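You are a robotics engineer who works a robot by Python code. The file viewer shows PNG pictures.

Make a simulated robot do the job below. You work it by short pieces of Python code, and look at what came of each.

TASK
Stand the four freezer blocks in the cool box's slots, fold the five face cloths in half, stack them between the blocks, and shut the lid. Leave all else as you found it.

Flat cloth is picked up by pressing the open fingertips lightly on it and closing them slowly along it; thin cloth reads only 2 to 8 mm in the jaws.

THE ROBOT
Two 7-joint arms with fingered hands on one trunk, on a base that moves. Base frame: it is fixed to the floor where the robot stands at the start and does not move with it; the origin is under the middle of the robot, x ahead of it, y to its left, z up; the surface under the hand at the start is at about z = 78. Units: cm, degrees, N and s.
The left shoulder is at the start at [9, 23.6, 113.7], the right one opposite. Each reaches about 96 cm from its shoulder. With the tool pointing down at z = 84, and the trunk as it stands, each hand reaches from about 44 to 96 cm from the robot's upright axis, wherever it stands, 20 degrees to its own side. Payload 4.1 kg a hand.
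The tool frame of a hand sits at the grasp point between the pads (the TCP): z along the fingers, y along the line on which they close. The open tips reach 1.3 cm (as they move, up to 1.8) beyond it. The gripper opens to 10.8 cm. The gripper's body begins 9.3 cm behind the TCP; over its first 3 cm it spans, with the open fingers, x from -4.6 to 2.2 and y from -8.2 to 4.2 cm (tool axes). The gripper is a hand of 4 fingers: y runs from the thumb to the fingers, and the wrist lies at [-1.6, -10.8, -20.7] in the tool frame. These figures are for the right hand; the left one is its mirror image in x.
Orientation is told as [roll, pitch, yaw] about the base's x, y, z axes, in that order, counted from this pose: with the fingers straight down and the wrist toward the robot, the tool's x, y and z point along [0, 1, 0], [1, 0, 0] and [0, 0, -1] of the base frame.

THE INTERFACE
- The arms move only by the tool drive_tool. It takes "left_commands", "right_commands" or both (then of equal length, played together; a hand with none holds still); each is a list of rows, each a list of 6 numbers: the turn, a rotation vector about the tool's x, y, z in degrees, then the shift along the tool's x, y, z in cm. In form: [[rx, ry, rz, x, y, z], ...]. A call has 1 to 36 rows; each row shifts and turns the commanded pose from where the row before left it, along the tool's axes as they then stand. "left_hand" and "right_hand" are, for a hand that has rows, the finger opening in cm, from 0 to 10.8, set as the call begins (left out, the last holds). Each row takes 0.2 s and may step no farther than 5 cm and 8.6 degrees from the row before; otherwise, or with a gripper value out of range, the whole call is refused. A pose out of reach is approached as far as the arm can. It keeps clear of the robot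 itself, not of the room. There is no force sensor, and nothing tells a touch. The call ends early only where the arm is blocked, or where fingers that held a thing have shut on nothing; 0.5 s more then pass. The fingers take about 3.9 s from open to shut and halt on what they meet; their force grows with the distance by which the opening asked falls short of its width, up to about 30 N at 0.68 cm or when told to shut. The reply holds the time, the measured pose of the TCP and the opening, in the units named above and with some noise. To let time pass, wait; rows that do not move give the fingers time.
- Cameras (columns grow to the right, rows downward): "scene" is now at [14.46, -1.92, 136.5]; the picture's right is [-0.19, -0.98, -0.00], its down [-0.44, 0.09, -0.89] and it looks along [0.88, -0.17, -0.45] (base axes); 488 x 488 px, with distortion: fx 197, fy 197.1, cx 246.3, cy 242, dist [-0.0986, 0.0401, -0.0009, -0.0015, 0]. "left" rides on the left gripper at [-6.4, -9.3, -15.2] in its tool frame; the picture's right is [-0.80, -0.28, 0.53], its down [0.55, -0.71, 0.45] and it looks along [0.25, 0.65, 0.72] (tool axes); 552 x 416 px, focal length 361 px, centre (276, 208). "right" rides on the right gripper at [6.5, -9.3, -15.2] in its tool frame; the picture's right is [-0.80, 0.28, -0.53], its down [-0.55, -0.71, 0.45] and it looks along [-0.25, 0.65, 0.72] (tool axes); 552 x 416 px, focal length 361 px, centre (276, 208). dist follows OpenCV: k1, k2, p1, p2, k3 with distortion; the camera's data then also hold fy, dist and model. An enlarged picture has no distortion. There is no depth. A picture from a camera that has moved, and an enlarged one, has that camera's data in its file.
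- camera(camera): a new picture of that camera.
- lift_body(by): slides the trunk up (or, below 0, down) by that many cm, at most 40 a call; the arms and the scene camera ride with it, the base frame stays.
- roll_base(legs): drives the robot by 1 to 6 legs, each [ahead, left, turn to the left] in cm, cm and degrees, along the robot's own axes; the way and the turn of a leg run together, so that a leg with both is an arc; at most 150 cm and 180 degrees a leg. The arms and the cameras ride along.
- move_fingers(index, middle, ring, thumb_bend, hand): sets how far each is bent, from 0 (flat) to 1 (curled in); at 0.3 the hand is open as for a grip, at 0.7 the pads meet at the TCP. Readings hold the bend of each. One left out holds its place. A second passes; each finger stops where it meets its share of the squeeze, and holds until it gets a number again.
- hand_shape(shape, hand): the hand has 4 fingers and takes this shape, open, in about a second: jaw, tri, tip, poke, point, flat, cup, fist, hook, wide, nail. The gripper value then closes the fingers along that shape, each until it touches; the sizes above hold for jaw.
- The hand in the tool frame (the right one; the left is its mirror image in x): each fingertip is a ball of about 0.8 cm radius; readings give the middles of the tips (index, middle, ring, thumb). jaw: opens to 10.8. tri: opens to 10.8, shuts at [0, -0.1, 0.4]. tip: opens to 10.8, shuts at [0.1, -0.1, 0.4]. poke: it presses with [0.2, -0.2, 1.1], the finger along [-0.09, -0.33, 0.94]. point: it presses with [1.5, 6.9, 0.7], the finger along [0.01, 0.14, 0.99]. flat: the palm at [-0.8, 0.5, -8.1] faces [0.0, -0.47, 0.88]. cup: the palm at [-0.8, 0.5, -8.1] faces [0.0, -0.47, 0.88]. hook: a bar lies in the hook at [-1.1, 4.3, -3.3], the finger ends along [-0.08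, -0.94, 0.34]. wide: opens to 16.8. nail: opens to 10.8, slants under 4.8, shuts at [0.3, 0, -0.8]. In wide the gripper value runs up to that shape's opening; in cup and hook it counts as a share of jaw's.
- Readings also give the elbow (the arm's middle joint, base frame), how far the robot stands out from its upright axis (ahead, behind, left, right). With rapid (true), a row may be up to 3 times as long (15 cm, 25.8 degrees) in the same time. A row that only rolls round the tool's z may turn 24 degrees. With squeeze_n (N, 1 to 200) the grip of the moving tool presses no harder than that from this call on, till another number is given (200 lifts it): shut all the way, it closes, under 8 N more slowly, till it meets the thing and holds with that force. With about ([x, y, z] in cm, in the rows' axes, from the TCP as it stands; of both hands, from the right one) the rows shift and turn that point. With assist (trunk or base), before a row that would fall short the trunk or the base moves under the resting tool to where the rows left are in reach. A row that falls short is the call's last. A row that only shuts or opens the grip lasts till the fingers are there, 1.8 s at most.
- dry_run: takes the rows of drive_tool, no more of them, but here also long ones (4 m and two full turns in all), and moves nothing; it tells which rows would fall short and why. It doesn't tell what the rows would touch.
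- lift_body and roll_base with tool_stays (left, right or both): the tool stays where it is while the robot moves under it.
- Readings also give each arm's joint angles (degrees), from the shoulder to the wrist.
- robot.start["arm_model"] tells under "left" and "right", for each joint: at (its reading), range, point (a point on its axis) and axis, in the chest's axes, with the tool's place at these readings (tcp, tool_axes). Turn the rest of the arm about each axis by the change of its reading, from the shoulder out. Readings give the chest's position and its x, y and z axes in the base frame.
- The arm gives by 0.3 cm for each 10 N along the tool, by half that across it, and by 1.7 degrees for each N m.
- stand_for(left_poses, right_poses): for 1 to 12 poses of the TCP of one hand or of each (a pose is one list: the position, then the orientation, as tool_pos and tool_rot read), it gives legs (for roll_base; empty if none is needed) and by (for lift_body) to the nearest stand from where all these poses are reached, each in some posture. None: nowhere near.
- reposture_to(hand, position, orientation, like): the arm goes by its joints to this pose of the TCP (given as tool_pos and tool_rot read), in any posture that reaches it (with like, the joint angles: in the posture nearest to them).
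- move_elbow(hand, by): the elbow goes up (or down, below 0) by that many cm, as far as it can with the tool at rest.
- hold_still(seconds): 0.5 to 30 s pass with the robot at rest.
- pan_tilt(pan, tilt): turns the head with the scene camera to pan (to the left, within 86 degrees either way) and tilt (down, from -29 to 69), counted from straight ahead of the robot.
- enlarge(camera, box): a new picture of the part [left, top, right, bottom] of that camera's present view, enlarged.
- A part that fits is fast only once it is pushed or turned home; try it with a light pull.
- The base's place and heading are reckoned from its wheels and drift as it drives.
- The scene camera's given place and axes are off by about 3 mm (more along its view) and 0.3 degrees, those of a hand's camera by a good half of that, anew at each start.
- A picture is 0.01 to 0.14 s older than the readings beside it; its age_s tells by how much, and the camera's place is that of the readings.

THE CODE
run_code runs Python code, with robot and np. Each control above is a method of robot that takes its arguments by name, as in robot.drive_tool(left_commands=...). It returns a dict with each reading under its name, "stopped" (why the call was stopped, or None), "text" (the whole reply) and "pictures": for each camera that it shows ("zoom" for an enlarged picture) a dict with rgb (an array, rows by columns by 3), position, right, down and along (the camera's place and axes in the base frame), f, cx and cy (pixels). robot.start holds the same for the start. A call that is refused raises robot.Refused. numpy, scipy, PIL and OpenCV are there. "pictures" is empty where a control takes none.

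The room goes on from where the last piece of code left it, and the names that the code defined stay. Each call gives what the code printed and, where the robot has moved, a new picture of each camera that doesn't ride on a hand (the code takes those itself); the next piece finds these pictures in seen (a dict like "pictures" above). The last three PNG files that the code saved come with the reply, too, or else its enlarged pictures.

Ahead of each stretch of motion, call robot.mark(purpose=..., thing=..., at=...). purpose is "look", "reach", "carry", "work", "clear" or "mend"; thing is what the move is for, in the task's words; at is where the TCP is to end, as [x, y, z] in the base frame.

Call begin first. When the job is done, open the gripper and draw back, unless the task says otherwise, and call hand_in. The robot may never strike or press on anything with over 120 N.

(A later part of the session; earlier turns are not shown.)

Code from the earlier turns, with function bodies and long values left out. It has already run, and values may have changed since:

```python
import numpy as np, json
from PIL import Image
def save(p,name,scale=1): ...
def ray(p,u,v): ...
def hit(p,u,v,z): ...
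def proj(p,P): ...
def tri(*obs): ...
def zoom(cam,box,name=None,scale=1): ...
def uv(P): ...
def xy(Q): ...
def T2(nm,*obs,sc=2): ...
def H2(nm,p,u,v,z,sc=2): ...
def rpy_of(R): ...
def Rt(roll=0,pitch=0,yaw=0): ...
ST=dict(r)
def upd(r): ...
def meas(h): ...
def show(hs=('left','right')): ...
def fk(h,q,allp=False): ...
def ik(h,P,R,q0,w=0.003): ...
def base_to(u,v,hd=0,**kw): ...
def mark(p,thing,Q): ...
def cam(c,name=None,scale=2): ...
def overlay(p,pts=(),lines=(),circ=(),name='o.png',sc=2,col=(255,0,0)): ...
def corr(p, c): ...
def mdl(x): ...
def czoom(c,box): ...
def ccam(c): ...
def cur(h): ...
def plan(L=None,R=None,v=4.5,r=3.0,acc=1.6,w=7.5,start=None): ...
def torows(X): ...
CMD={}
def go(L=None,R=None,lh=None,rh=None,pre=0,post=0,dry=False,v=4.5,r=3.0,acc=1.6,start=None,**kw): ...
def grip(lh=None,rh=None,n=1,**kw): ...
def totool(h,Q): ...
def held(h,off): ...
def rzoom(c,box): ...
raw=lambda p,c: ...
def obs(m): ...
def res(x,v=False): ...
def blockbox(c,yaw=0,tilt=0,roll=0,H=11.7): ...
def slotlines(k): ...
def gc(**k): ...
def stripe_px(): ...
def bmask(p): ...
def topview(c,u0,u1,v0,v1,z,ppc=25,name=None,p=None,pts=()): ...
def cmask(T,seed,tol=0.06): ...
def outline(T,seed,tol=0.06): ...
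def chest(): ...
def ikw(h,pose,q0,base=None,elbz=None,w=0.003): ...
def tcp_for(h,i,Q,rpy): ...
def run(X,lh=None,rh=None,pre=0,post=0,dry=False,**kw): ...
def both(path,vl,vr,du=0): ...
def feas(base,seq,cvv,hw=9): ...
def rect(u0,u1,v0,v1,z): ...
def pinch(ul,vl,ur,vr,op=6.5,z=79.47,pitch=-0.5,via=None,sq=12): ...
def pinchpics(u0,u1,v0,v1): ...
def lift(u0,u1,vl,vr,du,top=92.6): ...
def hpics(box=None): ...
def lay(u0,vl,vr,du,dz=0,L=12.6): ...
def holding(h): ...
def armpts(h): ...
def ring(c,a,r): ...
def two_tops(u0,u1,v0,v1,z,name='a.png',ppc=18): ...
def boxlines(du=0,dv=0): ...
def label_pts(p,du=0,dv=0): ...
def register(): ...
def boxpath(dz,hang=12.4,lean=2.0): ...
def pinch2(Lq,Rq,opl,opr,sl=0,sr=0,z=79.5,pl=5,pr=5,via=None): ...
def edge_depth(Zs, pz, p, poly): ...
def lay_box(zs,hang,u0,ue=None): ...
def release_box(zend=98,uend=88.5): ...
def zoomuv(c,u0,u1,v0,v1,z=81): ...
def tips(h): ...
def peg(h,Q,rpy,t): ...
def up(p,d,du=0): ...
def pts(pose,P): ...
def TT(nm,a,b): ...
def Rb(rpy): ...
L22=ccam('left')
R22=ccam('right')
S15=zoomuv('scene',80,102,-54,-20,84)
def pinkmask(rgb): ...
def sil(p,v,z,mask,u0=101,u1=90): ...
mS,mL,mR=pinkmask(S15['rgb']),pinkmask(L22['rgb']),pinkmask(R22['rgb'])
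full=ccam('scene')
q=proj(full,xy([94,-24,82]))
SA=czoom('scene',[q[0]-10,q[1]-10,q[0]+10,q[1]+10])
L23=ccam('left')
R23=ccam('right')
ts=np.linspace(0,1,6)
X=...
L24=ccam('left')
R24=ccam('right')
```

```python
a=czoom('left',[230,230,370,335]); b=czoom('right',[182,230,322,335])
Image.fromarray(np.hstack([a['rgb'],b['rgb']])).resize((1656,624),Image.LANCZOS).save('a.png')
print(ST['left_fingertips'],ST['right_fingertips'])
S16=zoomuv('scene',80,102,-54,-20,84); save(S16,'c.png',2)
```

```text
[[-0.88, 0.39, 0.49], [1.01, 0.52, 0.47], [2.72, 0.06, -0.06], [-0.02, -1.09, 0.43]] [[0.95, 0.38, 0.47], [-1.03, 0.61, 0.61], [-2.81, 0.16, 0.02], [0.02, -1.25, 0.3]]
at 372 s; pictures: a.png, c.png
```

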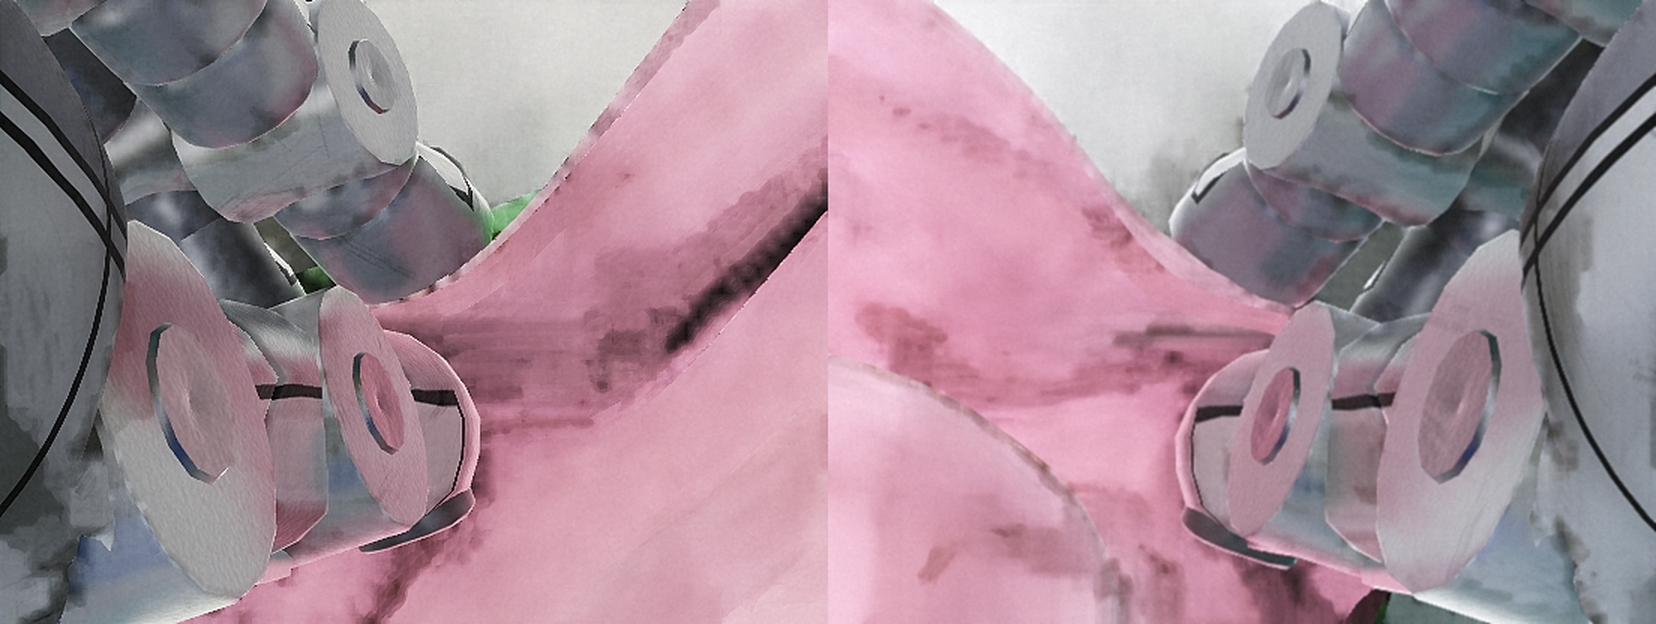

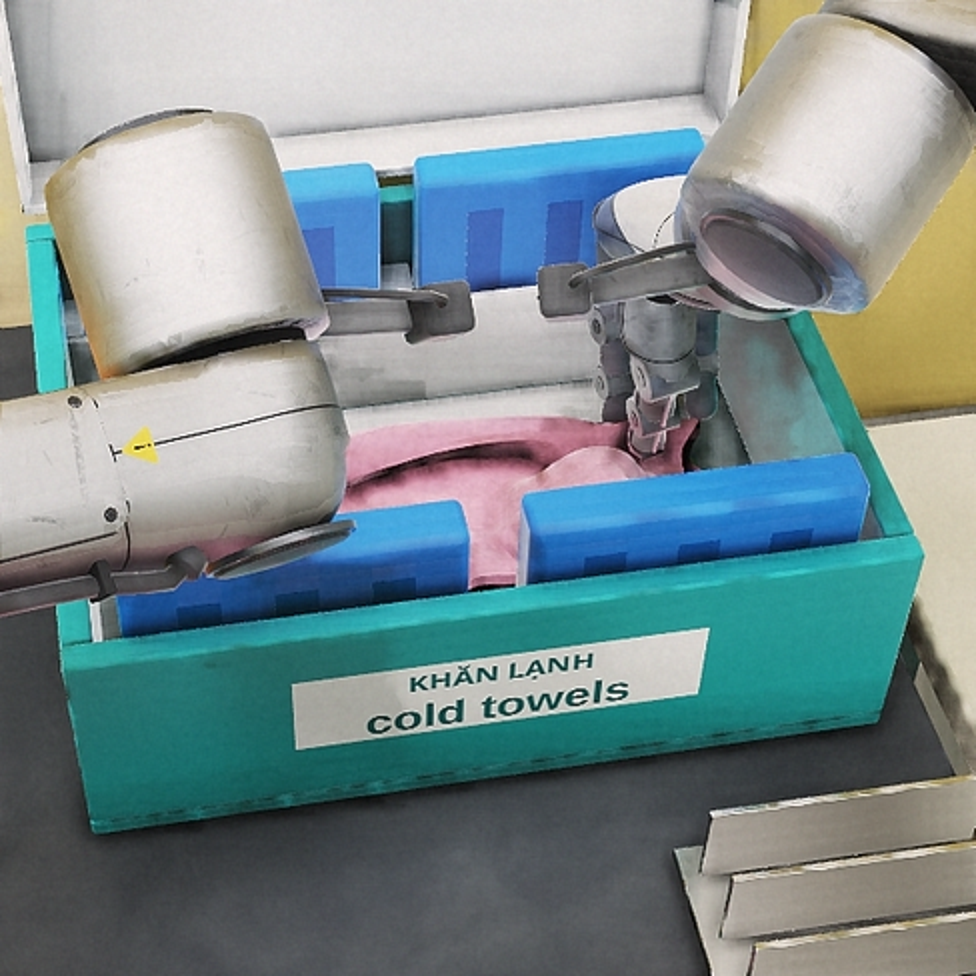

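```python
gc(L=[[93.7,-27.4,85.6,0,0,0]],R=[[93.9,-45.5,85.6,0,0,0]],v=0.7,acc=0.4)
print(ST['left_fingertips'],ST['right_fingertips'],holding('left'),holding('right'))
L25=ccam('left');R25=ccam('right'); Image.fromarray(np.hstack([L25['rgb'],R25['rgb']])).resize((1656,624),Image.LANCZOS).save('a.png')
S17=zoomuv('scene',80,102,-54,-20,84); save(S17,'c.png',2)
```

```text
["left joints allow a turn about the tool's z of: [50.0, -40.0]", "right joints allow a turn about the tool's z of: [100.0, -20.0]"]
[[-0.88, 0.39, 0.49], [1.01, 0.52, 0.47], [2.72, 0.06, -0.06], [0.03, -1.19, 0.44]] [[0.95, 0.38, 0.47], [-1.03, 0.61, 0.61], [-2.81, 0.16, 0.02], [0.02, -1.25, 0.3]] 1.645 1.745
at 374 s; pictures: scene, a.png, c.png
```

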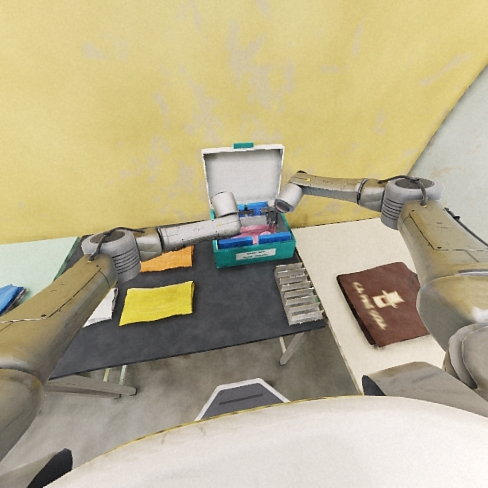

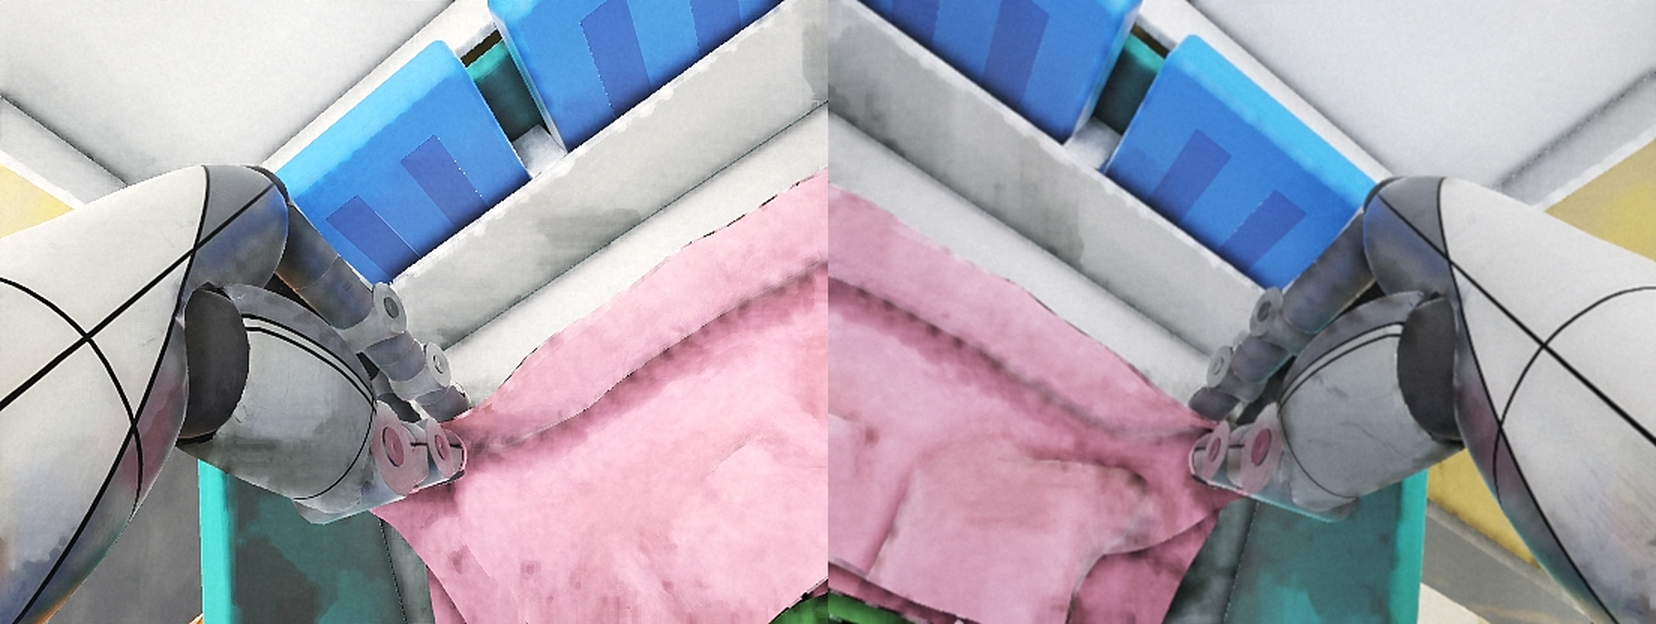

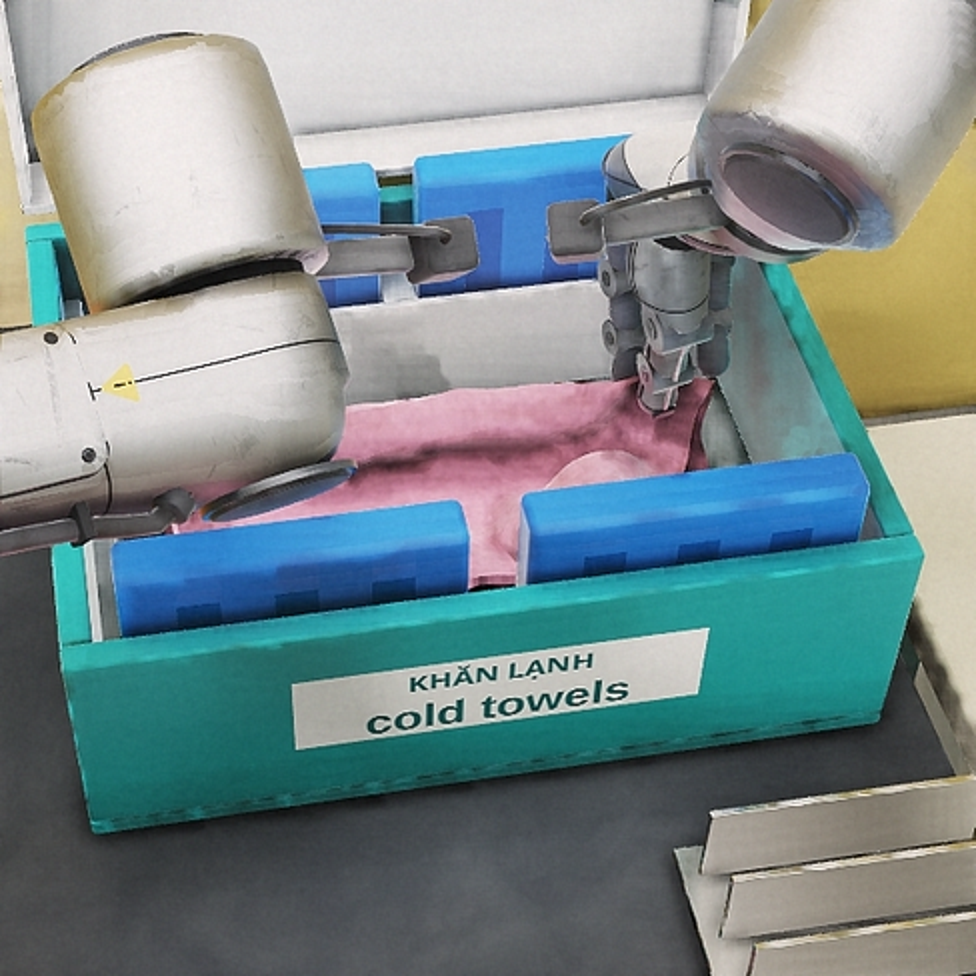

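```python
gc(**both([(92.3,88.5),(90.0,92),(88.8,96.5)],-27.2,-45.2),v=1.0,r=1.5,acc=0.4)
print(holding('left'),holding('right'))
L26=ccam('left');R26=ccam('right'); Image.fromarray(np.hstack([L26['rgb'],R26['rgb']])).resize((1656,624),Image.LANCZOS).save('a.png')
S18=zoomuv('scene',80,102,-54,-20,87); save(S18,'c.png',2)
```

```text
["left joints allow a turn about the tool's z of: [120.0, -40.0]", "right joints allow a turn about the tool's z of: [140.0, -20.0]"]
1.645 1.745
at 380 s; pictures: scene, a.png, c.png
```

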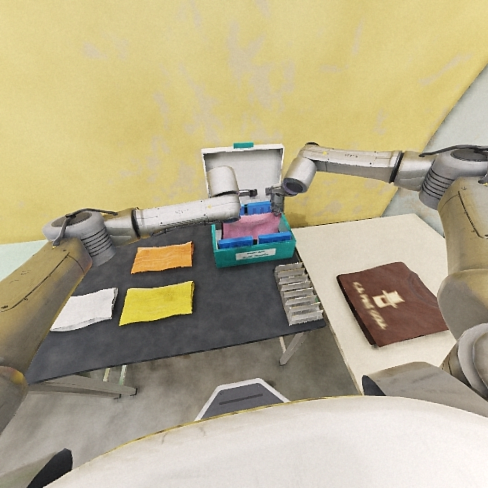

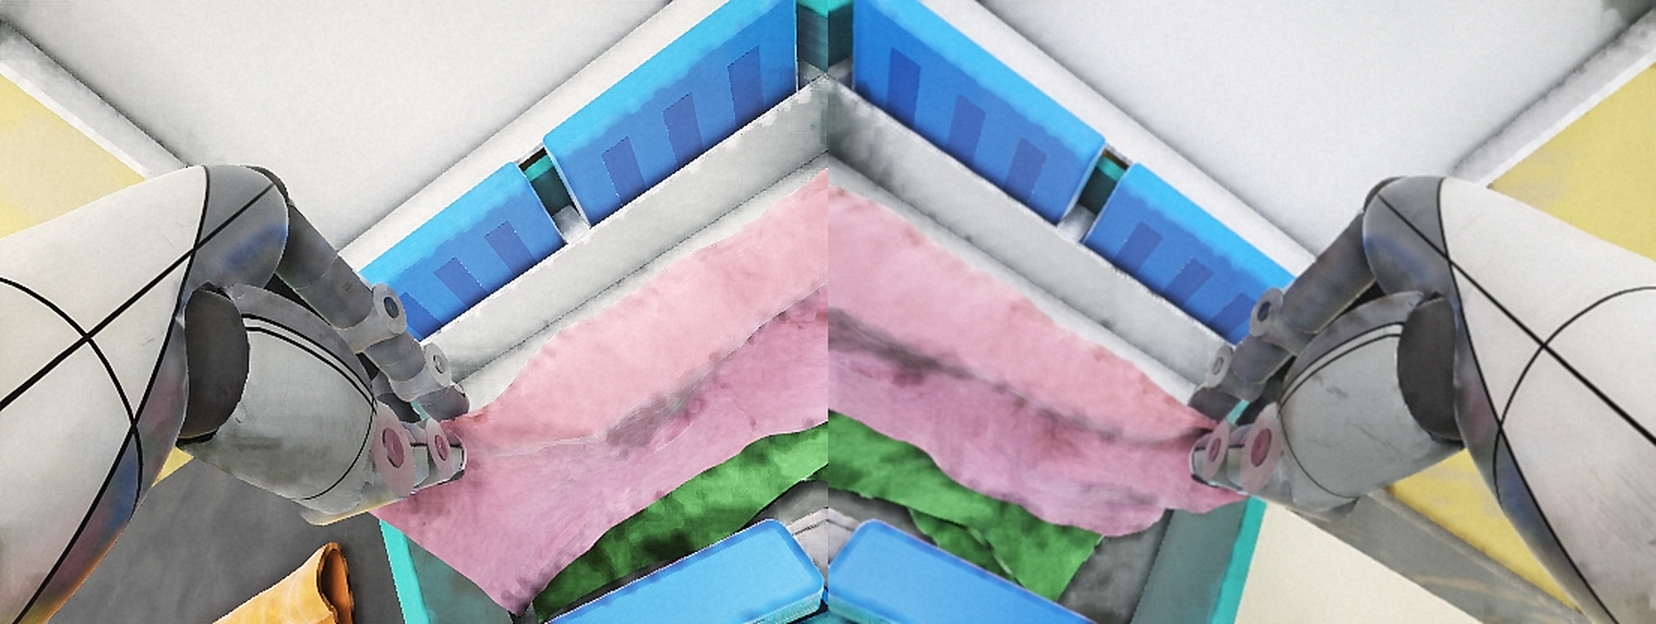

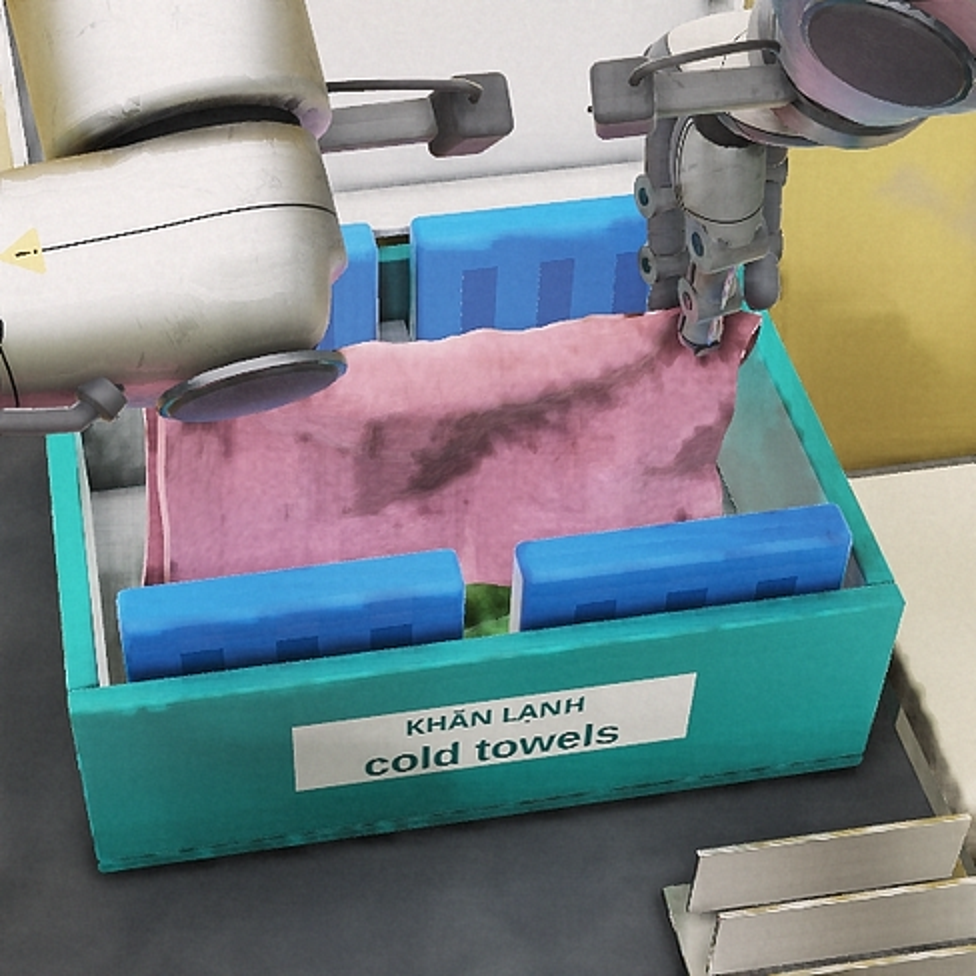

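```python
gc(**both([(89.5,103.5)],-27.0,-45.1),v=1.4,acc=0.5,post=2)
print(holding('left'),holding('right'))
L27=ccam('left');R27=ccam('right'); Image.fromarray(np.hstack([L27['rgb'],R27['rgb']])).resize((1656,624),Image.LANCZOS).save('a.png')
S19=zoomuv('scene',80,102,-54,-20,93); save(S19,'c.png',2)
```

```text
["left joints allow a turn about the tool's z of: [120.0, -40.0]", "right joints allow a turn about the tool's z of: [140.0, -20.0]"]
1.5250000000000001 1.745
at 382 s; pictures: scene, a.png, c.png
```

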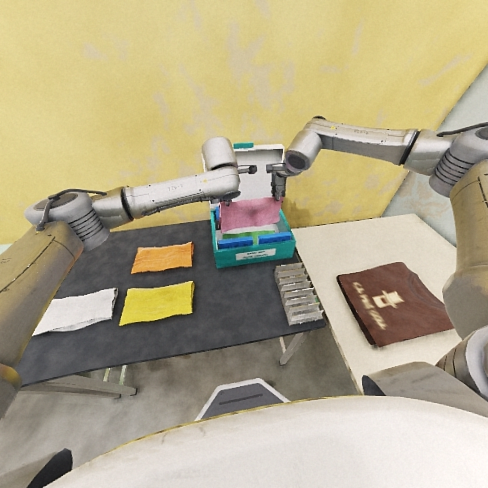

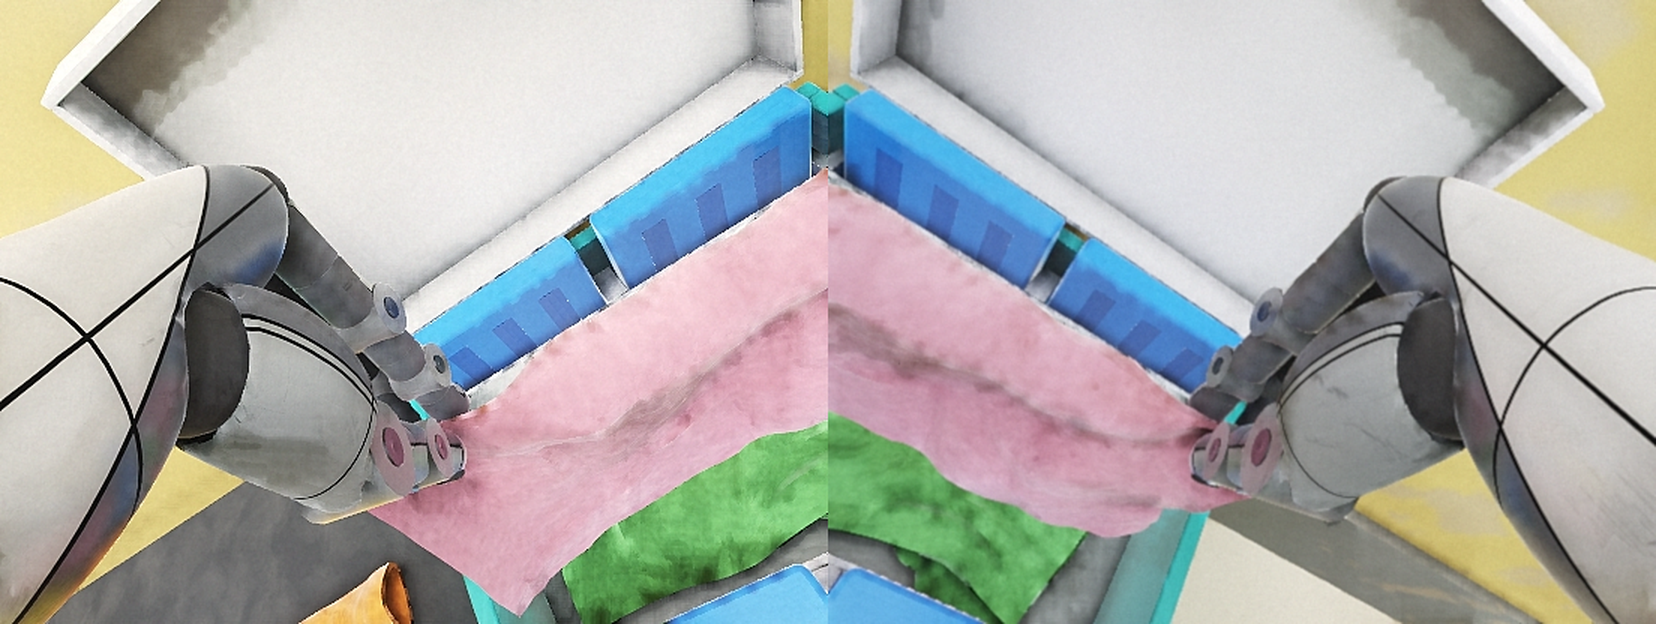

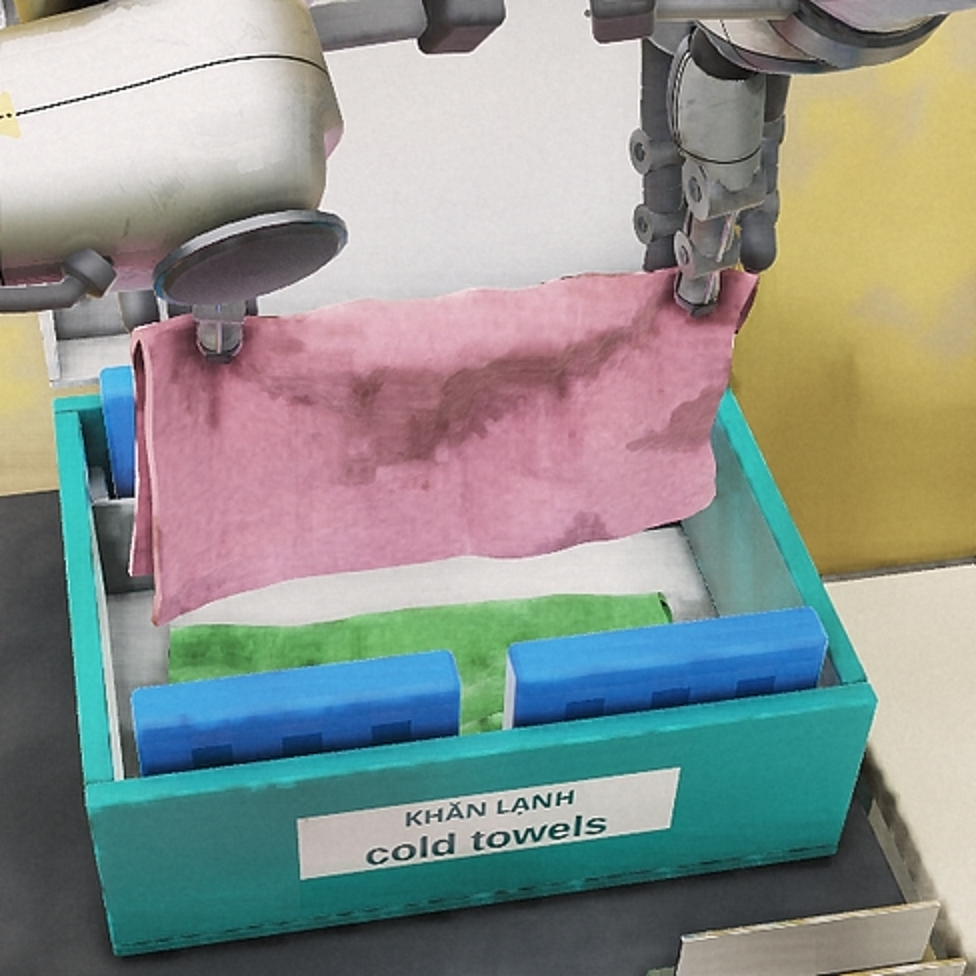

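```python
def T3(nm,*obs):
    X,e=tri(*[(p,(u+.5)/s-.5,(v+.5)/s-.5) for p,u,v,s in obs]); print(nm,uv(X),e); return uv(X)
T3('top L',(L27,520,616,1.5),(S19,157,626,2))
T3('top R a',(R27,1120-828,537,1.5),(S19,712,503,2))
T3('top R b',(R27,1165-828,510,1.5),(S19,716,478,2))
def Hu(nm,p,x,y,u,sc=2):
    o=uv(p['position']); a=uv(hit(p,(x+.5)/sc-.5,(y+.5)/sc-.5,80)); t=(u-o[0])/(a[0]-o[0]); print(nm,(o+t*(a-o)).round(2))
for u in (86,87,88,89): Hu('bot L',S19,133,574,u)
ims=[]
for p in (L27,R27):
    topview('right',80,103,-54,-18,80.0,ppc=24,name='/tmp/t.png',p=p); ims.append(np.array(Image.open('/tmp/t.png')))
Image.fromarray(np.vstack(ims)).save('a.png')
for z in (80.5,81): H2('green crease L',S19,170,628,z); H2('green crease M',S19,420,610,z); H2('green crease R',S19,660,593,z)
```

```text
top L [ 85.1  -23.34  91.78] [0.0, 0.0]
top R a [ 87.6  -46.68  92.53] [0.32, 0.32]
top R b [ 90.1  -48.15  91.67] [0.1, 0.1]
bot L [ 86.   -22.67  93.91]
bot L [ 87.   -22.65  92.98]
bot L [ 88.   -22.64  92.05]
bot L [ 89.   -22.63  91.12]
green crease L [ 96.29 -23.93  80.5 ]
green crease M [ 95.42 -36.09  80.5 ]
green crease R [ 94.54 -47.97  80.5 ]
green crease L [ 95.79 -23.93  81.  ]
green crease M [ 94.92 -35.99  81.  ]
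green crease R [ 94.05 -47.78  81.  ]
at 382 s; pictures: t.png, a.png
```

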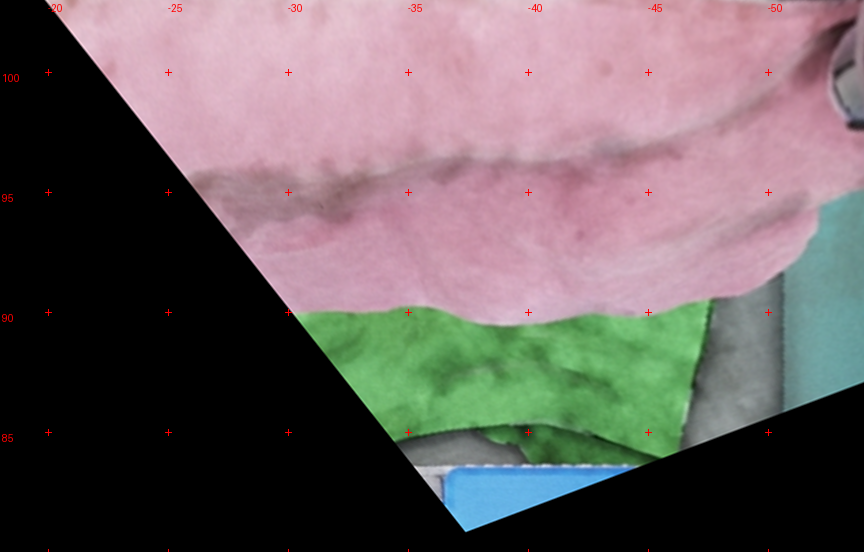

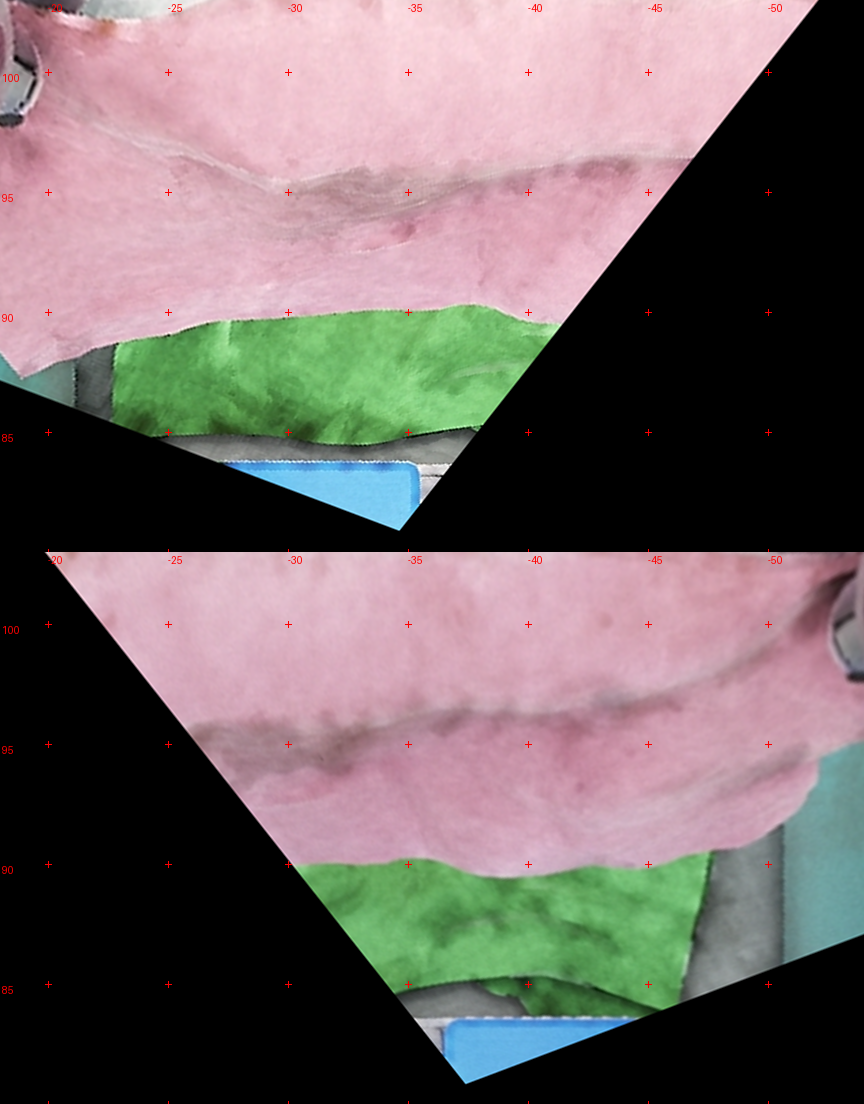

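```python
a=czoom('right',[130,280,300,400]); save(a,'a.png',2)
full=ccam('scene'); q=proj(full,xy([88.5,-46,96])); b=czoom('scene',[q[0]-18,q[1]-18,q[0]+18,q[1]+18]); save(b,'b.png',2)
q=proj(full,xy([87,-25,96])); c=czoom('scene',[q[0]-18,q[1]-18,q[0]+18,q[1]+18]); save(c,'c.png',2)
```

```text
at 382 s; pictures: a.png, b.png, c.png
```

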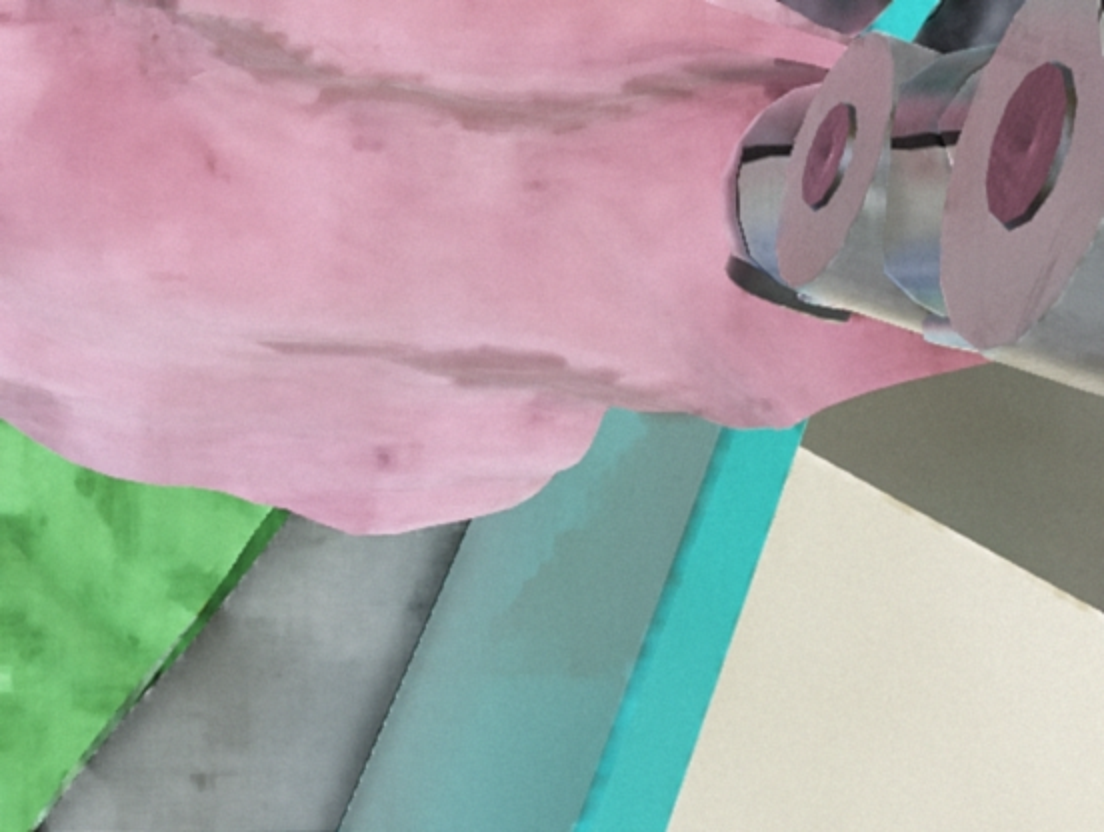

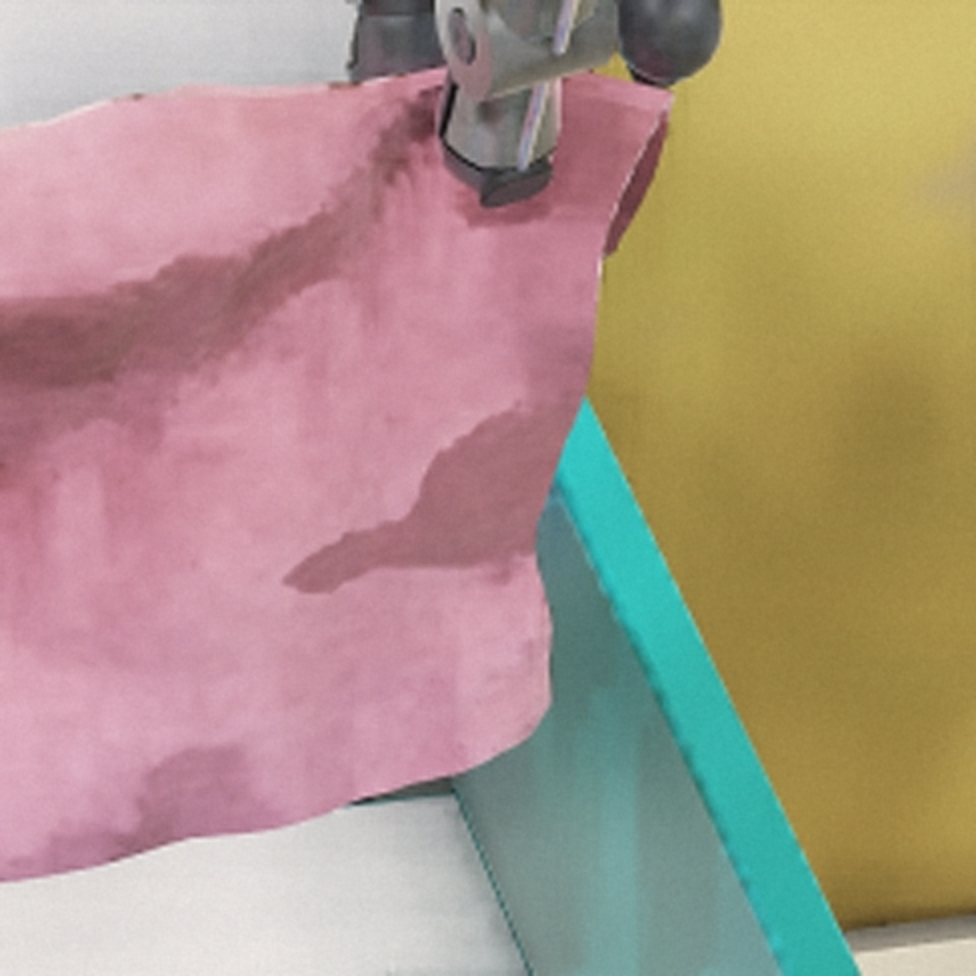

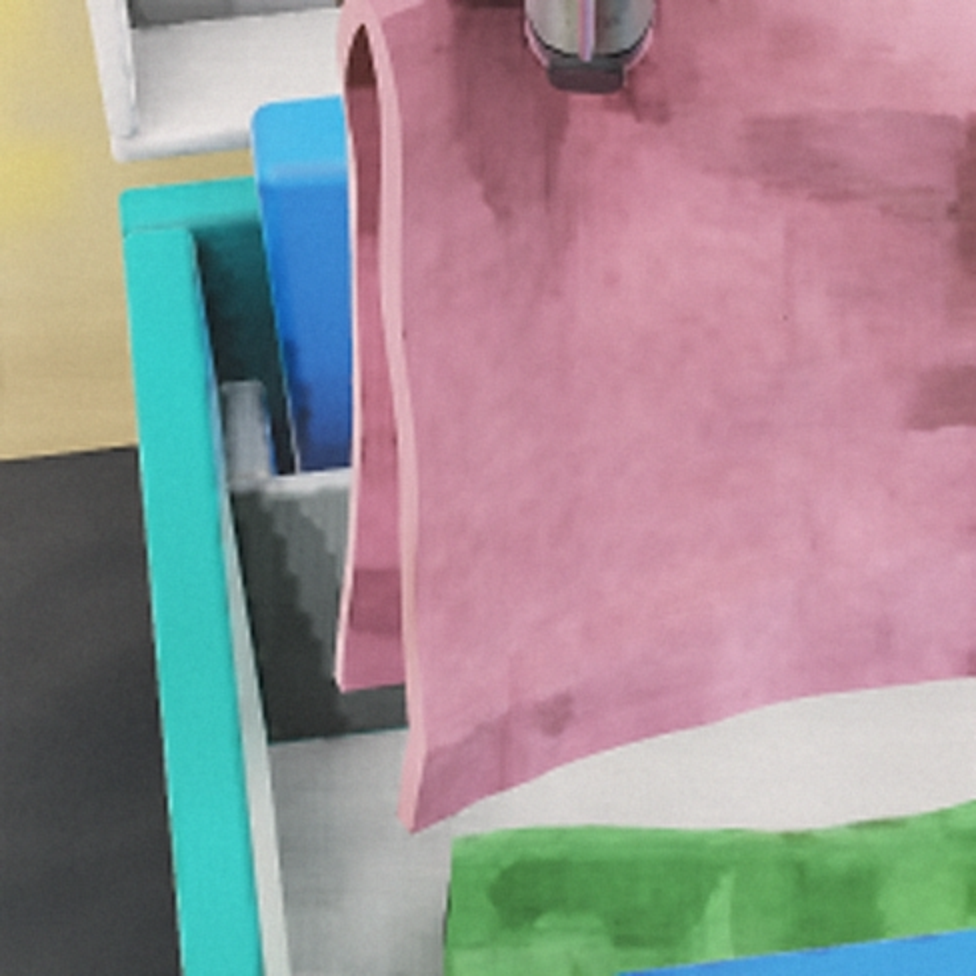

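```python
mark('mend','pink face cloth',[95.9,-35.9,83.2])
vl,vr=-26.8,-44.9
gc(**both([(88.5,96.0),(88.2,94.9),(86.6,93.5),(86.5,92.6)],vl,vr),v=[1.5,1.0,0.7,0.6],r=0.7,acc=0.4)
print(holding('left'),holding('right'))
L28=ccam('left');R28=ccam('right'); Image.fromarray(np.hstack([L28['rgb'],R28['rgb']])).resize((1656,624),Image.LANCZOS).save('b.png')
gc(**both([(87.9,90.7,0),(90.7,88.1,-1),(93.6,85.7,-3),(95.9,83.3,-6)],vl,vr),v=[1.0,1.1,1.1,0.8],r=1.2,acc=0.4)
print(cur('left'),cur('right'),holding('left'),holding('right'))
L29=ccam('left');R29=ccam('right'); Image.fromarray(np.hstack([L29['rgb'],R29['rgb']])).resize((1656,624),Image.LANCZOS).save('a.png')
```

```text
["left joints allow a turn about the tool's z of: [130.0, -40.0]", "right joints allow a turn about the tool's z of: [160.0, -30.0]"]
1.685 1.745
["left joints allow a turn about the tool's z of: [50.0, -40.0]", "right joints allow a turn about the tool's z of: [90.0, -10.0]"]
[ 95.89 -26.77  83.4   -0.1   -6.1   -0.2 ] [ 95.97 -45.11  83.19  -0.1   -6.1    0.  ] 1.635 1.65
at 389 s; pictures: scene, b.png, a.png
```

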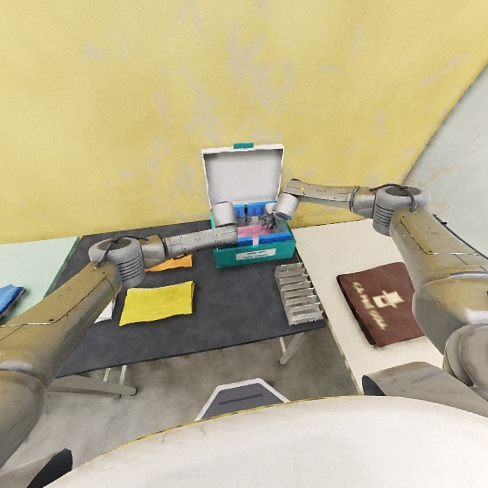

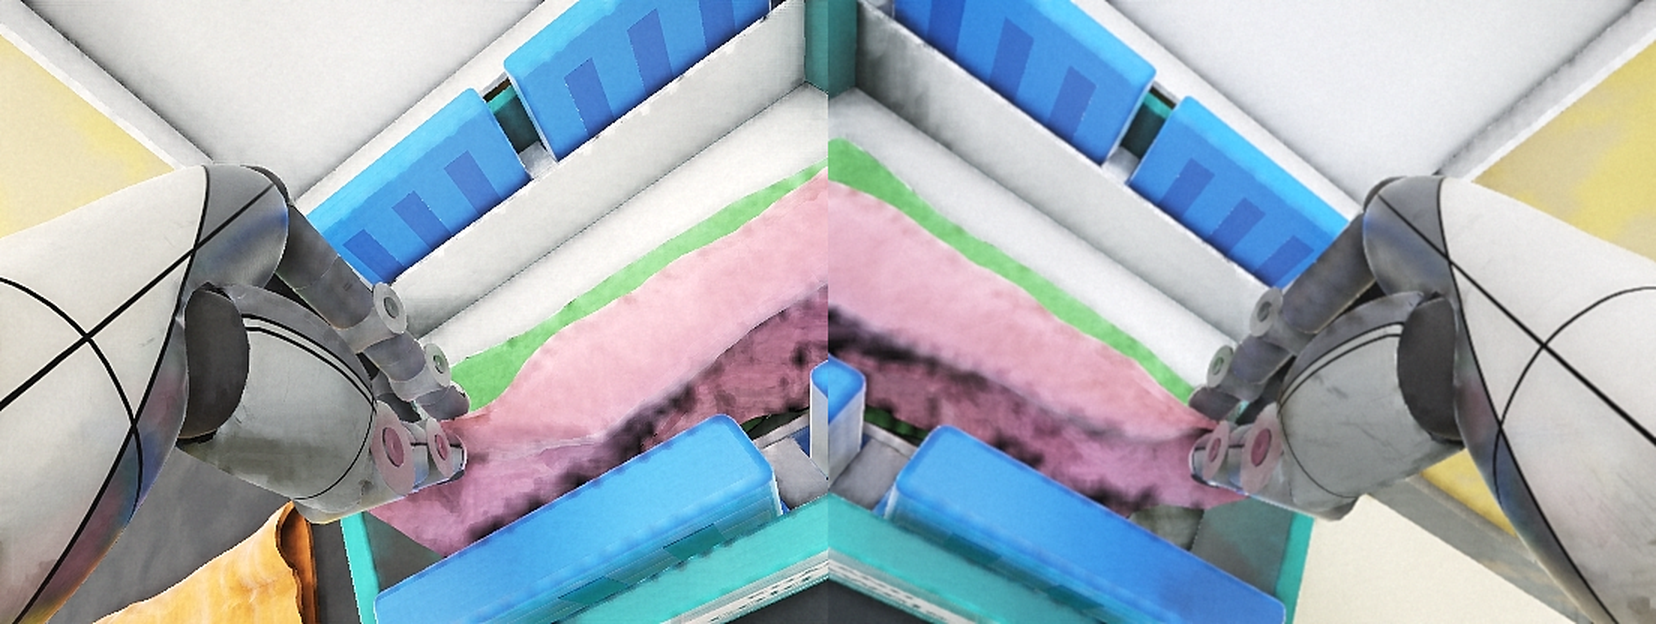

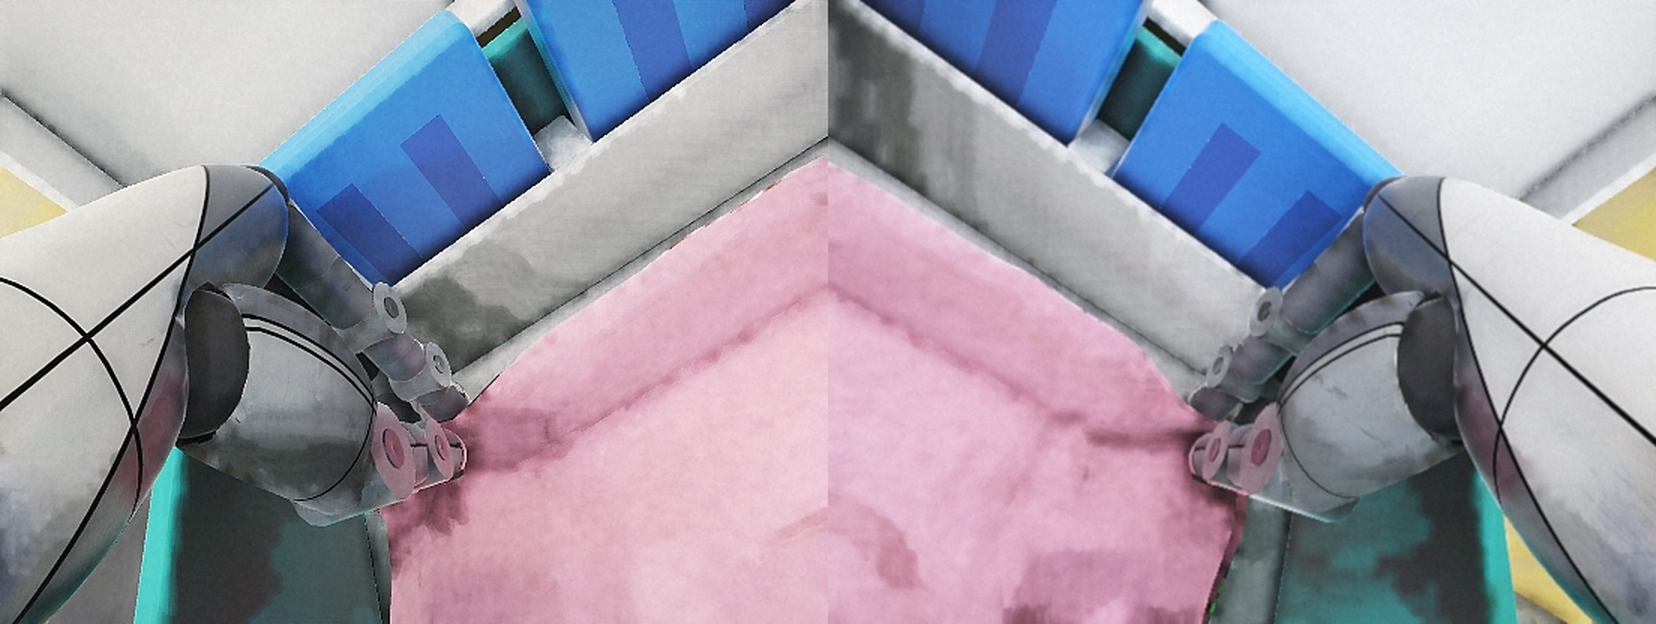

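```python
mark('clear','pink face cloth',[89,-35.9,98])
X={h:np.array([CMD[h]+np.r_[-0.2*t,0,0,0,0,0] for t in np.linspace(0,1,3)]) for h in ('left','right')}
run(X,lh=2.0,rh=2.0,post=4)
print(ST['left_width'],ST['right_width'])
gc(**both([(95.7,86.8,-6),(95.0,90.5,-3),(89.5,97.5,0)],vl,vr),v=[1.2,2.5,3],r=1.5)
L30=ccam('left');R30=ccam('right')
def tops(ps,z=80.8,name='a.png'):
    ims=[]
    for p in ps:
        topview('right',80,103,-54,-18,z,ppc=24,name='/tmp/t.jpg',p=p); ims.append(np.array(Image.open('/tmp/t.jpg')))
    Image.fromarray(np.vstack(ims)).save(name)
tops((L30,R30))
S20=zoomuv('scene',80,102,-54,-20,84); save(S20,'c.png',2)
```

```text
["left joints allow a turn about the tool's z of: [50.0, -40.0]", "right joints allow a turn about the tool's z of: [90.0, -10.0]"]
2.1 2.06
["left joints allow a turn about the tool's z of: [120.0, -40.0]", "right joints allow a turn about the tool's z of: [140.0, -20.0]"]
at 393 s; pictures: scene, a.png, c.png
```

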